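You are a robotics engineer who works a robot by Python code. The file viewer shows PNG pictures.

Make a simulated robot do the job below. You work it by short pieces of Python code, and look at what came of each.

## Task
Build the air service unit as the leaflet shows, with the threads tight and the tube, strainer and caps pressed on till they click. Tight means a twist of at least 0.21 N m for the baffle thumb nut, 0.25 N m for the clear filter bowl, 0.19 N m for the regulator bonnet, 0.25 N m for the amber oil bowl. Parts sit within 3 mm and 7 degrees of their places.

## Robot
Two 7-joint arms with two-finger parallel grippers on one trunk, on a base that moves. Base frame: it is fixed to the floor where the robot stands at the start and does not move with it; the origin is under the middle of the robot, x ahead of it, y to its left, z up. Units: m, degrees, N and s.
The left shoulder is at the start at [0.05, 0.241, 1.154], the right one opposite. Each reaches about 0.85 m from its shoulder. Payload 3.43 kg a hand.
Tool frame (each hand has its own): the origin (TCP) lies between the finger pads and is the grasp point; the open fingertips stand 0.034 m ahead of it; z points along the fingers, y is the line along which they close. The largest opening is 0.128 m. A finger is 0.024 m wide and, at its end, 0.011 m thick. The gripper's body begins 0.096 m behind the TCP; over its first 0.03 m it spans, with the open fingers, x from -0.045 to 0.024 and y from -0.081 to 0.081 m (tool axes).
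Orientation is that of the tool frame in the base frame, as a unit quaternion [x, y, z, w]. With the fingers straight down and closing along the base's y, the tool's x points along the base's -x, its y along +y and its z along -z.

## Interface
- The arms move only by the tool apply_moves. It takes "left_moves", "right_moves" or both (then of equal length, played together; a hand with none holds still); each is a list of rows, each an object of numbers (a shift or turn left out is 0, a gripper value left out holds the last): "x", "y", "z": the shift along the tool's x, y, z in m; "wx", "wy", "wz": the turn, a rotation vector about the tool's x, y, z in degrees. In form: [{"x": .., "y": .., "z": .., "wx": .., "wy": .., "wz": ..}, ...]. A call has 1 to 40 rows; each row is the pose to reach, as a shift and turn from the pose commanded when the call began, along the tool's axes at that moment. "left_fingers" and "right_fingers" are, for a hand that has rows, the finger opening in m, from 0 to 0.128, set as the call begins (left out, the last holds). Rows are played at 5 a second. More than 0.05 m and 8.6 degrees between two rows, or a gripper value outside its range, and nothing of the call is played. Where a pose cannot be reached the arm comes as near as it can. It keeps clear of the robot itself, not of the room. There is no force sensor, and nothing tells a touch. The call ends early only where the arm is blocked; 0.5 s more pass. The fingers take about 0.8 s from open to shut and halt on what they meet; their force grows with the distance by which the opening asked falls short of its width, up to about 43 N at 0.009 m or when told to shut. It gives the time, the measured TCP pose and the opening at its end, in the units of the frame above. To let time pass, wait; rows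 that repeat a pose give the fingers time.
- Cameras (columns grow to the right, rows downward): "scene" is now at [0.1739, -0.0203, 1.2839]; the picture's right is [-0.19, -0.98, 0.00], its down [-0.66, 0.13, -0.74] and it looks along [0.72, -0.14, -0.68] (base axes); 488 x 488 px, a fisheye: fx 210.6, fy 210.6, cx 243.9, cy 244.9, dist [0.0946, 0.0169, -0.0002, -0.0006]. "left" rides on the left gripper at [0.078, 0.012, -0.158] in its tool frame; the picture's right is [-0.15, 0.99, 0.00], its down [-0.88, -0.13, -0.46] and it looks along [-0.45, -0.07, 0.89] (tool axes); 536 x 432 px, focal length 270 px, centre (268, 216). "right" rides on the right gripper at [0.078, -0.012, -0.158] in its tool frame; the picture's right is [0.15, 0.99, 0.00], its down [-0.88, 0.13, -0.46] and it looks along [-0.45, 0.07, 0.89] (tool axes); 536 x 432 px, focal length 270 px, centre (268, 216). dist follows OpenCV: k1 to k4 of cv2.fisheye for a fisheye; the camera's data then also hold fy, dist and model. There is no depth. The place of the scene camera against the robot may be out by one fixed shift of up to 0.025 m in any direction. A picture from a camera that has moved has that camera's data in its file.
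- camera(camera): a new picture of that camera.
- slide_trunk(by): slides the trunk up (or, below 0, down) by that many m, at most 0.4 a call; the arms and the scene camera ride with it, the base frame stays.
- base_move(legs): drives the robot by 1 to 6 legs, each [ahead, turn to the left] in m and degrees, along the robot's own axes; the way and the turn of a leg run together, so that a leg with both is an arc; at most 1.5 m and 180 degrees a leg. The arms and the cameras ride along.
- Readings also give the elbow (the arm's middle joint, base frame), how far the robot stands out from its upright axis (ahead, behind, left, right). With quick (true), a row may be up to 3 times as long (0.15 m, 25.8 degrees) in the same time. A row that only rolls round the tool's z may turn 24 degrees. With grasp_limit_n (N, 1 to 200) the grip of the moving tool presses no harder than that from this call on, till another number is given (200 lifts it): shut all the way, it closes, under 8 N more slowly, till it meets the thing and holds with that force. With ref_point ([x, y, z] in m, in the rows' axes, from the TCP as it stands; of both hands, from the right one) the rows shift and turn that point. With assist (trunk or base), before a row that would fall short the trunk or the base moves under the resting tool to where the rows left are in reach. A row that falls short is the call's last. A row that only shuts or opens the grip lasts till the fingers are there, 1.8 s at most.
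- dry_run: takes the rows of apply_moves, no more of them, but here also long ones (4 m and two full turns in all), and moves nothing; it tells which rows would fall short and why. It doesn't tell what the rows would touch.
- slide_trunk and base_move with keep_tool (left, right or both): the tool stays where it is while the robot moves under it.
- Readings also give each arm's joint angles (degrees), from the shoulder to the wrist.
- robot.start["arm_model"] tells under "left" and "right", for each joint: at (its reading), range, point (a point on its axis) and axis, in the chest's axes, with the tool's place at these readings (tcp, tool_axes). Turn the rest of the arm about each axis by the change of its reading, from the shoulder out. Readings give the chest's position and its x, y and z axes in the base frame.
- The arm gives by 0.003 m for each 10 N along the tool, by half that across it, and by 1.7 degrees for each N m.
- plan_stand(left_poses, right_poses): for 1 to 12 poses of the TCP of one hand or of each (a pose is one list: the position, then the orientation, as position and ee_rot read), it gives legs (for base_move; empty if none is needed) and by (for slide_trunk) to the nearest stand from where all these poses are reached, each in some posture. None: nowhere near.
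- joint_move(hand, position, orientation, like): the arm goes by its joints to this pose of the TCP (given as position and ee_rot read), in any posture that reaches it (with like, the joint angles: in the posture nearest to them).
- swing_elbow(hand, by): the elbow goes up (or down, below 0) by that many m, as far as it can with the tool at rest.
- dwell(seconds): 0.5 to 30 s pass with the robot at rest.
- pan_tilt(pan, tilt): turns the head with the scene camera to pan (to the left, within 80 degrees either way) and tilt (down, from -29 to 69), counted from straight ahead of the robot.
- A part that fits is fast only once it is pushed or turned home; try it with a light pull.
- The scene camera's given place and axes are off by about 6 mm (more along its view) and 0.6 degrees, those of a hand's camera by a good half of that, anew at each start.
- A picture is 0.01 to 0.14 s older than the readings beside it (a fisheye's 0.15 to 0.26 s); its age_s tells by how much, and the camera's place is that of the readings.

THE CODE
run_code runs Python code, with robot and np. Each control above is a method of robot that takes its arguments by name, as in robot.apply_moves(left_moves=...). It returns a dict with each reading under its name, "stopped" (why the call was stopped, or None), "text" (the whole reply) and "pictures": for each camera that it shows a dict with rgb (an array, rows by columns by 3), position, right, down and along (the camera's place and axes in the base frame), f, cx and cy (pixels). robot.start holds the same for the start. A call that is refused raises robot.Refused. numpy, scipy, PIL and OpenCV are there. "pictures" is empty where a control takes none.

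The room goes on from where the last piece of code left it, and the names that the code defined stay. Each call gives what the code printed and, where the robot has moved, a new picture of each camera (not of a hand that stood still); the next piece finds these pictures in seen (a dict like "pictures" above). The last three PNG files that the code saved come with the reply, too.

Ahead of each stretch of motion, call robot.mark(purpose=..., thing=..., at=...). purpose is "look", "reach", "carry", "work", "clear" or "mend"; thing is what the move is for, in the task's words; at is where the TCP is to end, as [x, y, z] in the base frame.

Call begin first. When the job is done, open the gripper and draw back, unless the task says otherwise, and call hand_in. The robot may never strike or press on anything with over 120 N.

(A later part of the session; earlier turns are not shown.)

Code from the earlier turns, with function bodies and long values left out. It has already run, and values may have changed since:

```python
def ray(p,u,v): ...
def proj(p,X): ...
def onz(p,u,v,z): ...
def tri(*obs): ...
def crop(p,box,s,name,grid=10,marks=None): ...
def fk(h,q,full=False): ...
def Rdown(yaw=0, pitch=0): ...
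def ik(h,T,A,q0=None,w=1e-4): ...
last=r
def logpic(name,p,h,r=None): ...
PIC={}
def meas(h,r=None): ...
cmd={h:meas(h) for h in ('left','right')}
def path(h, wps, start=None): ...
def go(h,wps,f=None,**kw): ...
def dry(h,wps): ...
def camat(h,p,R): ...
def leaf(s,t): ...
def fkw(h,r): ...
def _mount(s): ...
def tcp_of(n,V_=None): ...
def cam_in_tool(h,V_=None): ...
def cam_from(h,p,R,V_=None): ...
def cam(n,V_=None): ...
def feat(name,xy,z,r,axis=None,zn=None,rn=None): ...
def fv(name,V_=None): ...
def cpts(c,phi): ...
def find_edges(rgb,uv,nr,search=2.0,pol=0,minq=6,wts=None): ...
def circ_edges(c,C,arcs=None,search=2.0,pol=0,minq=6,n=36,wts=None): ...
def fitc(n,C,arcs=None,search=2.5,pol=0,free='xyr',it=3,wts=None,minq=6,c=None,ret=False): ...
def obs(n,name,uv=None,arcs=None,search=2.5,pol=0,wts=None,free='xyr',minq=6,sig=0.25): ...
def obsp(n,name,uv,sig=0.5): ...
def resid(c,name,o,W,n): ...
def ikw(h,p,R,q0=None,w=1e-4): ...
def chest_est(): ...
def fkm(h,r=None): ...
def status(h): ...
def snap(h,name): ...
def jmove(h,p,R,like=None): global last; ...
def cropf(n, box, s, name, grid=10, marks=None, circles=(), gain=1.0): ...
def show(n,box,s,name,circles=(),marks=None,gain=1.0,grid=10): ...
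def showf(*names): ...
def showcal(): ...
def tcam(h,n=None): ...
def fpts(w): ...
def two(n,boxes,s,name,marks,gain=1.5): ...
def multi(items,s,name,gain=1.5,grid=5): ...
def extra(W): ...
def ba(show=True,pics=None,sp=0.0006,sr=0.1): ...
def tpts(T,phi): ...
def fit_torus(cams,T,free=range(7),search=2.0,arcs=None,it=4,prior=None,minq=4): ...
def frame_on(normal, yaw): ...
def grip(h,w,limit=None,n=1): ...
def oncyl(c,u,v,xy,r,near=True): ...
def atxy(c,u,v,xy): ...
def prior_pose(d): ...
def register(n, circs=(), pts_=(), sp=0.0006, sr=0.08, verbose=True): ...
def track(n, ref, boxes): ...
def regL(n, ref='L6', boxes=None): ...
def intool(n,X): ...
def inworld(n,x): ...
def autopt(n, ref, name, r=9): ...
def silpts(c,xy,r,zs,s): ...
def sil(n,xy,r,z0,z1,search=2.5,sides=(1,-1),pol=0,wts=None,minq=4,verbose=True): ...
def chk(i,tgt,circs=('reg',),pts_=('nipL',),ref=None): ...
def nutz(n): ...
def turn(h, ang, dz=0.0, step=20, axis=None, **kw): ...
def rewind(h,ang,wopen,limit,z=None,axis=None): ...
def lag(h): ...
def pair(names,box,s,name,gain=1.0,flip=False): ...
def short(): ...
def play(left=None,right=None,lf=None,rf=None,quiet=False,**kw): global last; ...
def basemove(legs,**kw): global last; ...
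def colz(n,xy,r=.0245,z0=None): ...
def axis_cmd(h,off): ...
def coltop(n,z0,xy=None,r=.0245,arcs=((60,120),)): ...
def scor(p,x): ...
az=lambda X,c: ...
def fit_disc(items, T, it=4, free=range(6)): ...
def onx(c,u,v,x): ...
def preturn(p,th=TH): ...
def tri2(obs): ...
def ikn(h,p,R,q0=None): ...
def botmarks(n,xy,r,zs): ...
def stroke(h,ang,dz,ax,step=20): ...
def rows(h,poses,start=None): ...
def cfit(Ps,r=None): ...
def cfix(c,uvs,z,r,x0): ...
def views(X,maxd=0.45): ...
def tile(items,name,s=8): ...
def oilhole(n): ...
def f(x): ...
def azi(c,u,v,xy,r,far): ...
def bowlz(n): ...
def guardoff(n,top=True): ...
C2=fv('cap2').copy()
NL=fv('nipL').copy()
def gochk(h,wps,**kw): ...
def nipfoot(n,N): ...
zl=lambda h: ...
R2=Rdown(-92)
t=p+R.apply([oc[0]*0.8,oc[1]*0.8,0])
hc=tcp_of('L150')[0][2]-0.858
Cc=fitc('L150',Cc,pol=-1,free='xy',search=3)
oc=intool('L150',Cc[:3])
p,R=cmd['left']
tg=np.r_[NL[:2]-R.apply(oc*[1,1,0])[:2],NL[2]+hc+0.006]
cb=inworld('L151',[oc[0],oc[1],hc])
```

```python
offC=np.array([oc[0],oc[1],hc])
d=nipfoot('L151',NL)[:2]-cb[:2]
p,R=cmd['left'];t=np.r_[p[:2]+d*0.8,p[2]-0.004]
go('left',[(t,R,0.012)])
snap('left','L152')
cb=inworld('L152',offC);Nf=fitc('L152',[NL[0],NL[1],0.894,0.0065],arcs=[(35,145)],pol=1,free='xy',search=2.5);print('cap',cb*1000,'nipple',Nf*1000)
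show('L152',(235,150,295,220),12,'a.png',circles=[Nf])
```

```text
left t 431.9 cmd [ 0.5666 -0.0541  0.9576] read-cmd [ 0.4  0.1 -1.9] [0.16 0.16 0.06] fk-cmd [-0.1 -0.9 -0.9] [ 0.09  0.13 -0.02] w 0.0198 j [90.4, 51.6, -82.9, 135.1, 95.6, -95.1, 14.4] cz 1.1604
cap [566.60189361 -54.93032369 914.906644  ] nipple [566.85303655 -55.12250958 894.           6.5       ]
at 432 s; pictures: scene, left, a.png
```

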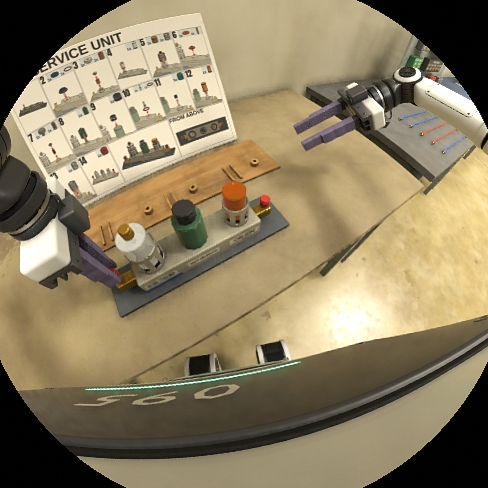

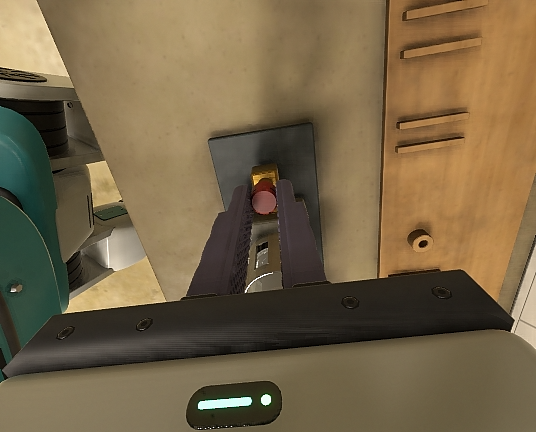

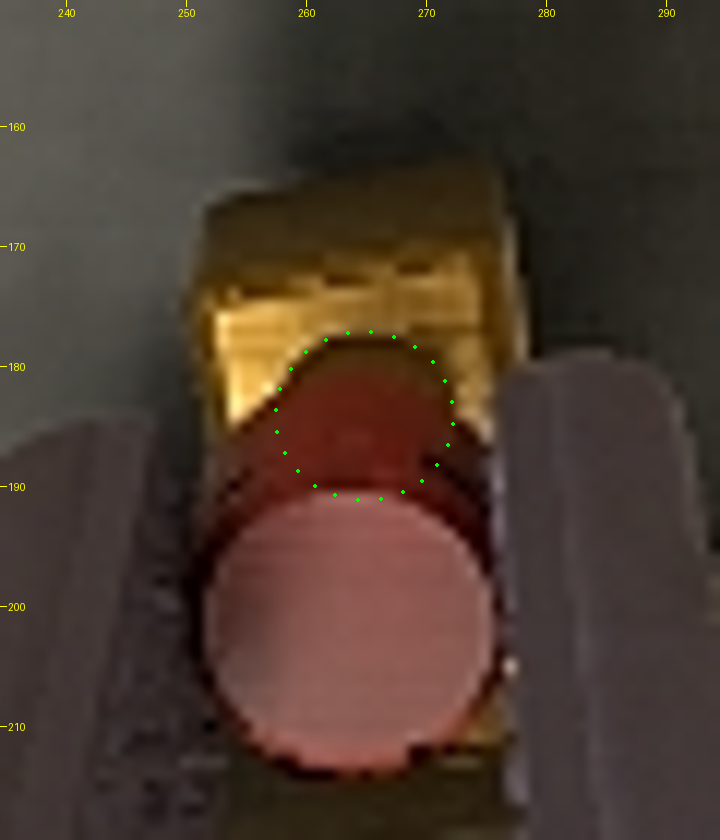

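```python
p,R=cmd['left'];t=p+[0.0002,-0.0001,0]
robot.mark(purpose='work',thing='second red cap',at=[t[0],t[1],0.9428])
go('left',[(np.r_[t[:2],0.9468],R,0.013)])
print('zlag',zl('left'))
snap('left','L153')
if zl('left')<0.002:
    go('left',[(np.r_[t[:2],0.937],R,0.012)],f=0.0,grasp_limit_n=40)
    print('zlag',zl('left'))
snap('left','L154')
show('L153',(235,150,295,220),10,'a.png');show('L154',(235,150,295,220),10,'b.png')
```

```text
left t 433.3 cmd [ 0.5668 -0.0542  0.9468] read-cmd [-0.3 -0.2  0.1] [0.08 0.08 0.06] fk-cmd [ 0.  -1.9  0.1] [-0.06 -0.    0.05] w 0.0198 j [89.1, 51.6, -83.8, 135.3, 93.5, -94.2, 14.5] cz 1.1604
zlag 7.805746165334693e-05
left t 434.6 cmd [ 0.5668 -0.0542  0.937 ] read-cmd [-0.8 -0.2  4.2] [-0.25 -0.24 -0.11] fk-cmd [ 0.8 -1.8  4. ] [-0.32 -0.17  0.04] w 0.0196 j [88.2, 51.9, -84.2, 135.5, 92.1, -93.6, 14.3] cz 1.1603
zlag 0.004104391093948112
at 435 s; pictures: scene, left, a.png, b.png
```

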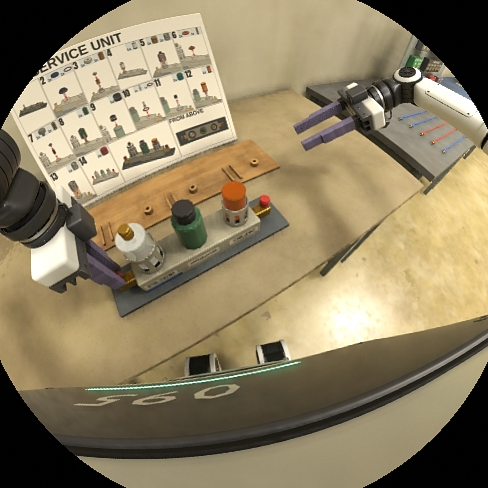

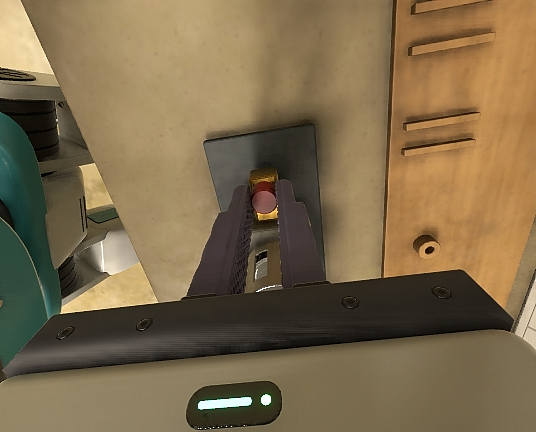

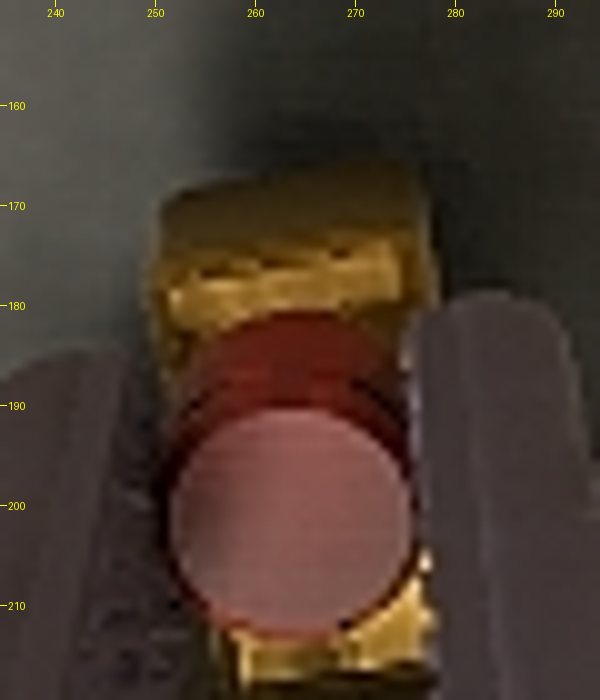

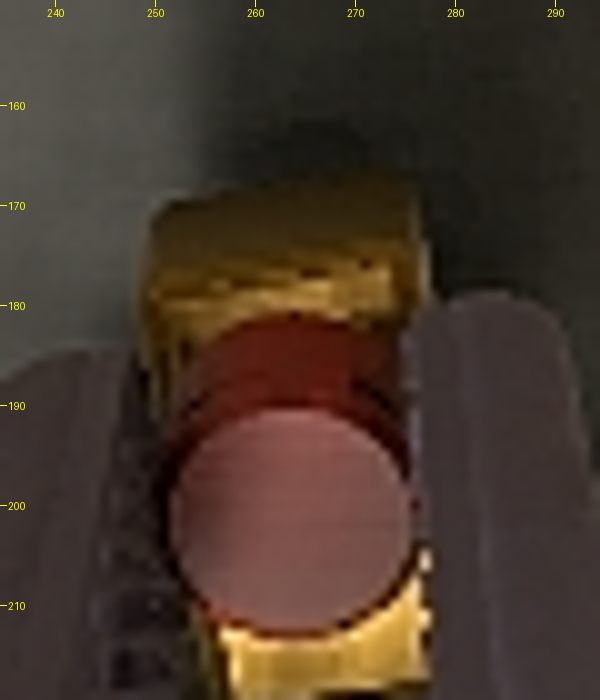

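```python
p,R=cmd['left']
go('left',[(np.r_[p[:2],0.935],R,0.012)]);print('zlag',zl('left'))
zs=cmd['left'][0][2]+zl('left');snap('left','L155')
go('left',[(np.r_[p[:2],zs+0.0028],R,0.025)]);print('zlag',zl('left'),'seat',zs,'now',cmd['left'][0][2]+zl('left'))
snap('left','L156')
show('L155',(235,150,295,220),10,'a.png');show('L156',(235,150,295,220),10,'b.png')
```

```text
left t 435.1 cmd [ 0.5668 -0.0542  0.935 ] read-cmd [-0.8 -0.3  6.2] [-0.24 -0.08  0.06] fk-cmd [ 1.1 -1.9  6.1] [-0.2  -0.09  0.13] w 0.0196 j [88.2, 51.8, -84.2, 135.3, 92.2, -93.7, 14.3] cz 1.1603
zlag 0.006128546376161781
left t 435.7 cmd [ 0.5668 -0.0542  0.9439] read-cmd [-0.6 -0.4 -2.7] [-0.24  0.25  0.06] fk-cmd [ 0.4 -1.9 -2.6] [-0.21  0.07  0.11] w 0.0196 j [88.3, 51.8, -84.0, 135.3, 92.6, -93.8, 14.3] cz 1.1593
zlag -0.0026794299555483736 seat 0.9411285463761618 now 0.9412491164206135
at 436 s; pictures: scene, a.png, b.png
```

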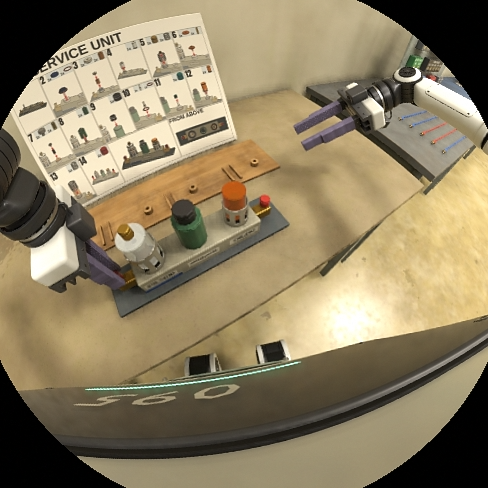

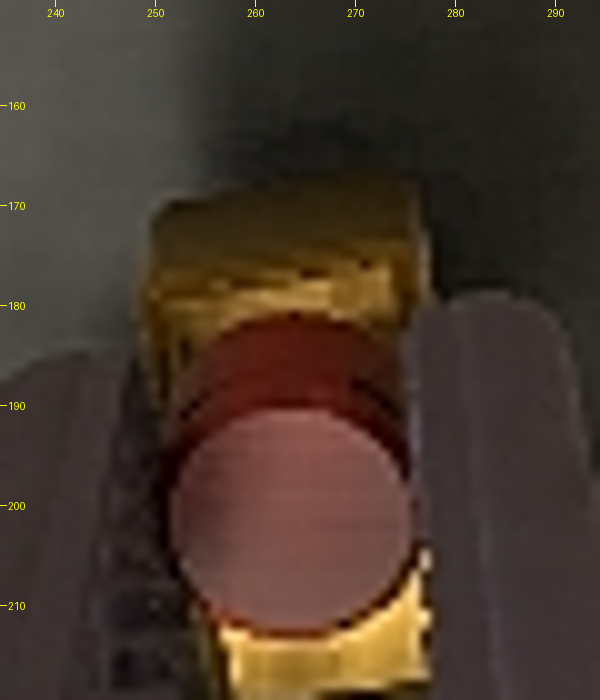

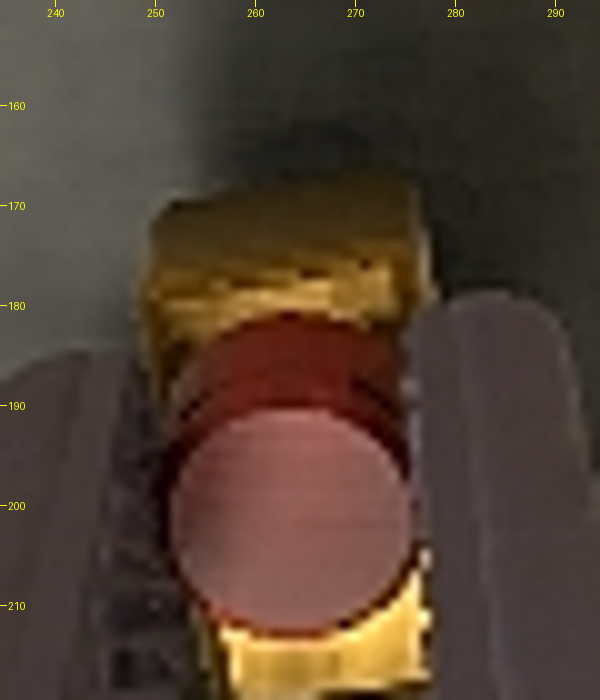

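```python
p,R=cmd['left']
robot.mark(purpose='clear',thing='second red cap',at=[0.70,-0.03,1.09])
play(left=[(np.r_[p[:2],0.9413],R)],lf=0.06,grasp_limit_n=200)
gochk('left',[((p[0],p[1]+0.002,0.98),R,0.1),((0.70,-0.03,1.09),Rdown(-85),0.2)])
snap('left','L157');snap('right','R157');snap('scene','S157')
crop(PIC['S157']['rgb'],(95,160,305,330),5,'a.png',20,[])
show('L157',(0,60,240,330),4,'b.png',gain=1.3,grid=20)
cropf('R157',(335,140,435,290),6,'c.png',gain=1.3)
```

```text
left t 436.5 cmd [ 0.5668 -0.0542  0.9413] read-cmd [-0.3 -1.2 -1.4] [-0.24  0.25  0.06] fk-cmd [ 0.2 -0.6 -1.9] [-0.08  0.18  0.03] w 0.0598 j [87.9, 52.0, -84.2, 135.4, 92.2, -93.7, 14.1] cz 1.1598
left t 438.6 cmd [ 0.7  -0.03  1.09] read-cmd [ 1.6 -1.2  1.8] [-0.08  0.08 -0.22] fk-cmd [ 0.  -1.9  1.7] [-0.02  0.11 -0.17] w 0.0598 j [110.1, 51.6, -84.7, 103.1, 107.7, -107.3, -7.7] cz 1.1591
at 439 s; pictures: scene, left, a.png, b.png, c.png
```

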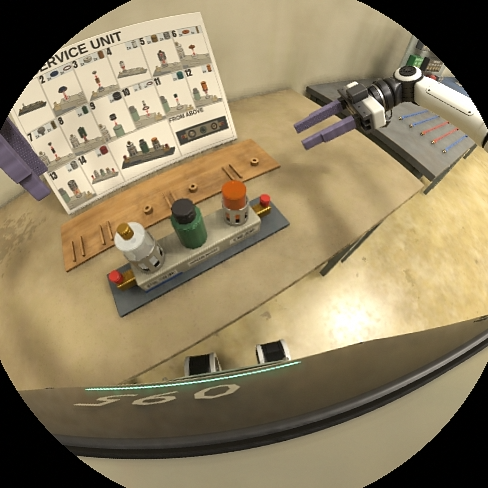

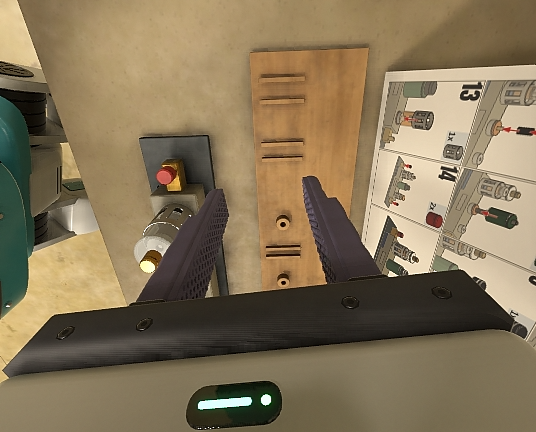

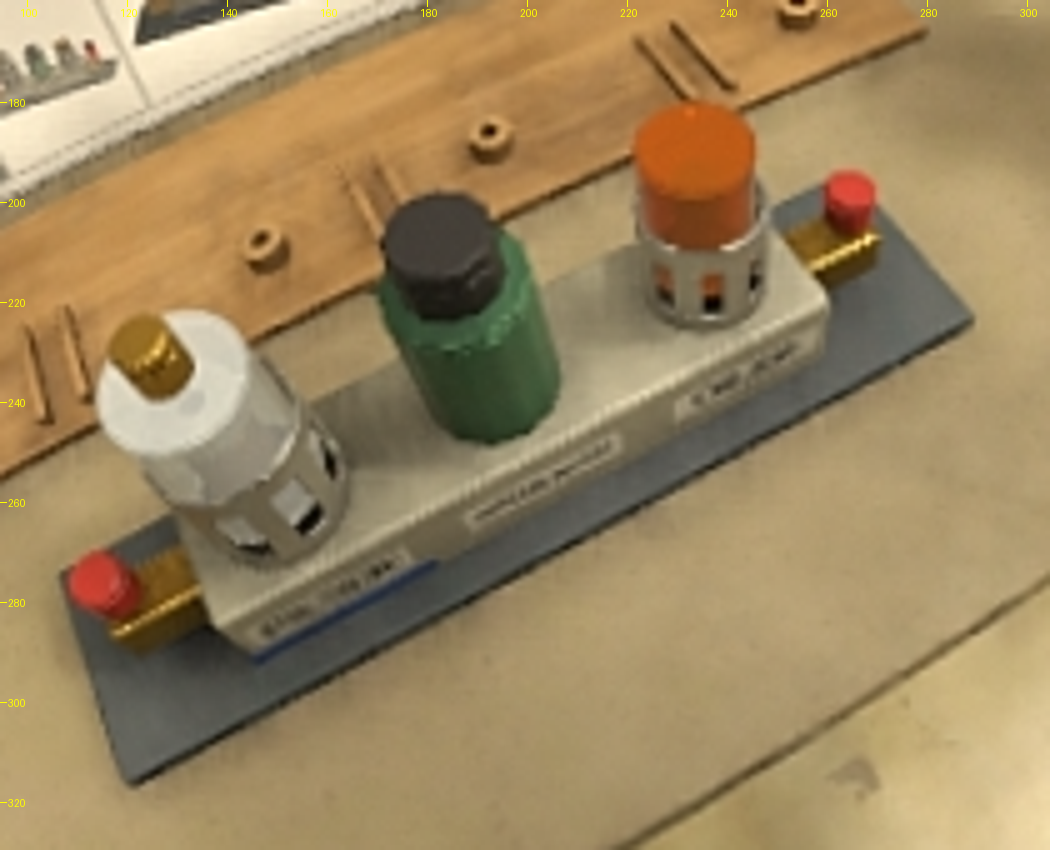

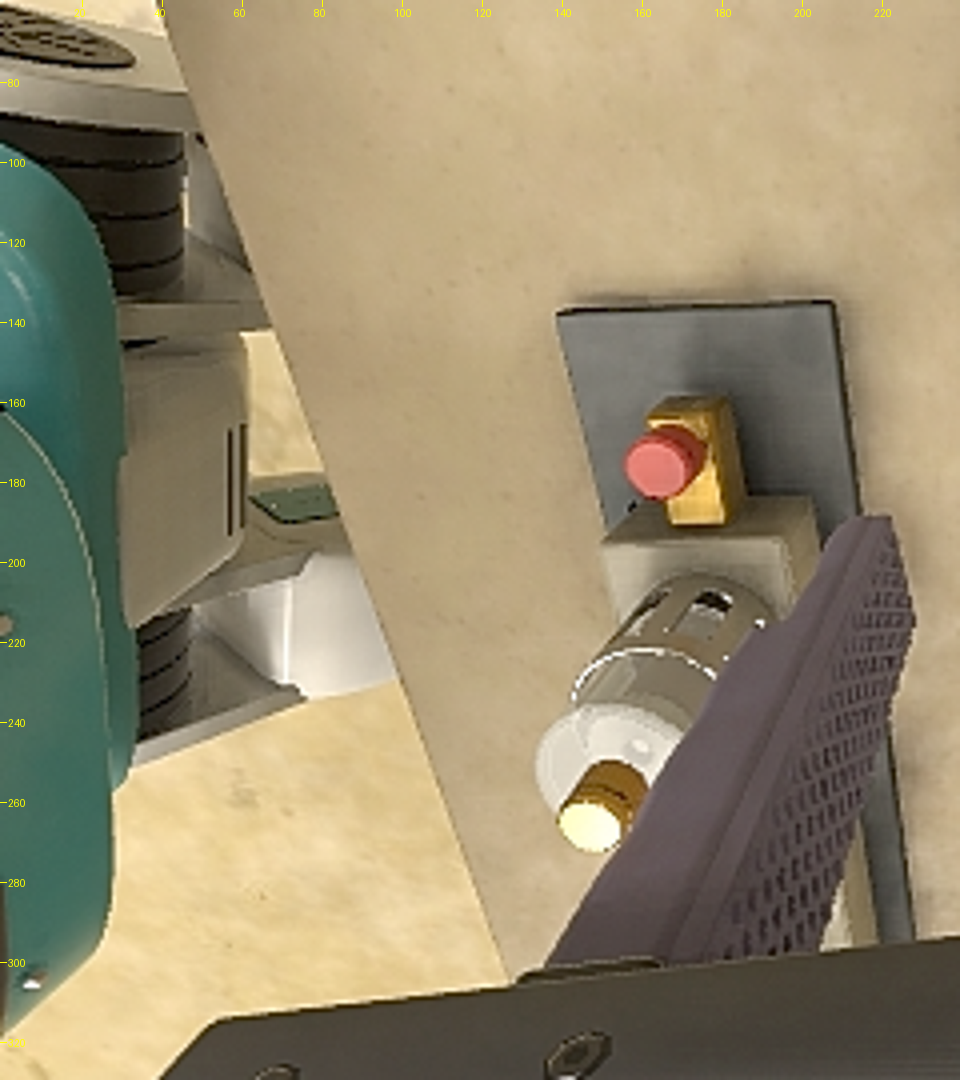

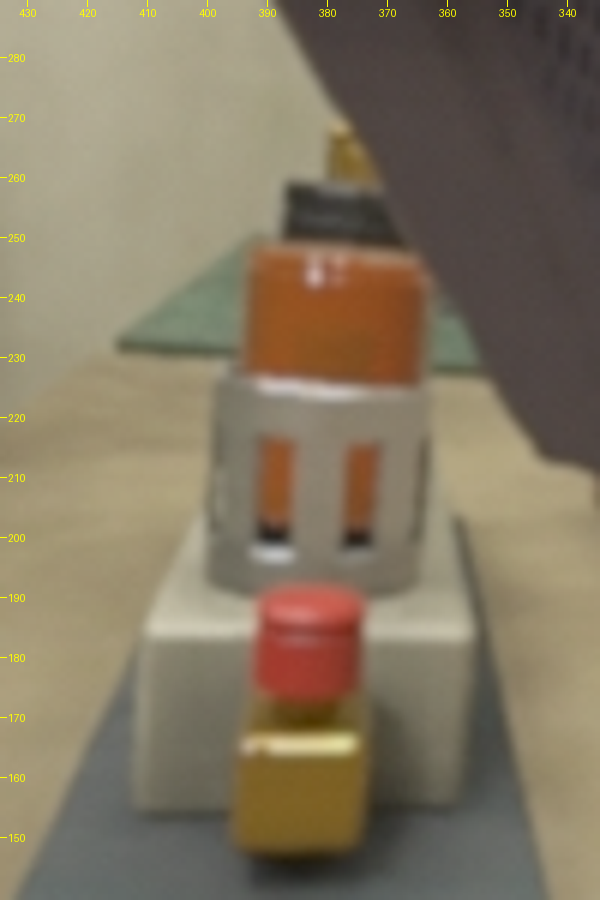

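Request:
hand_in()

```text
Handed in.
```

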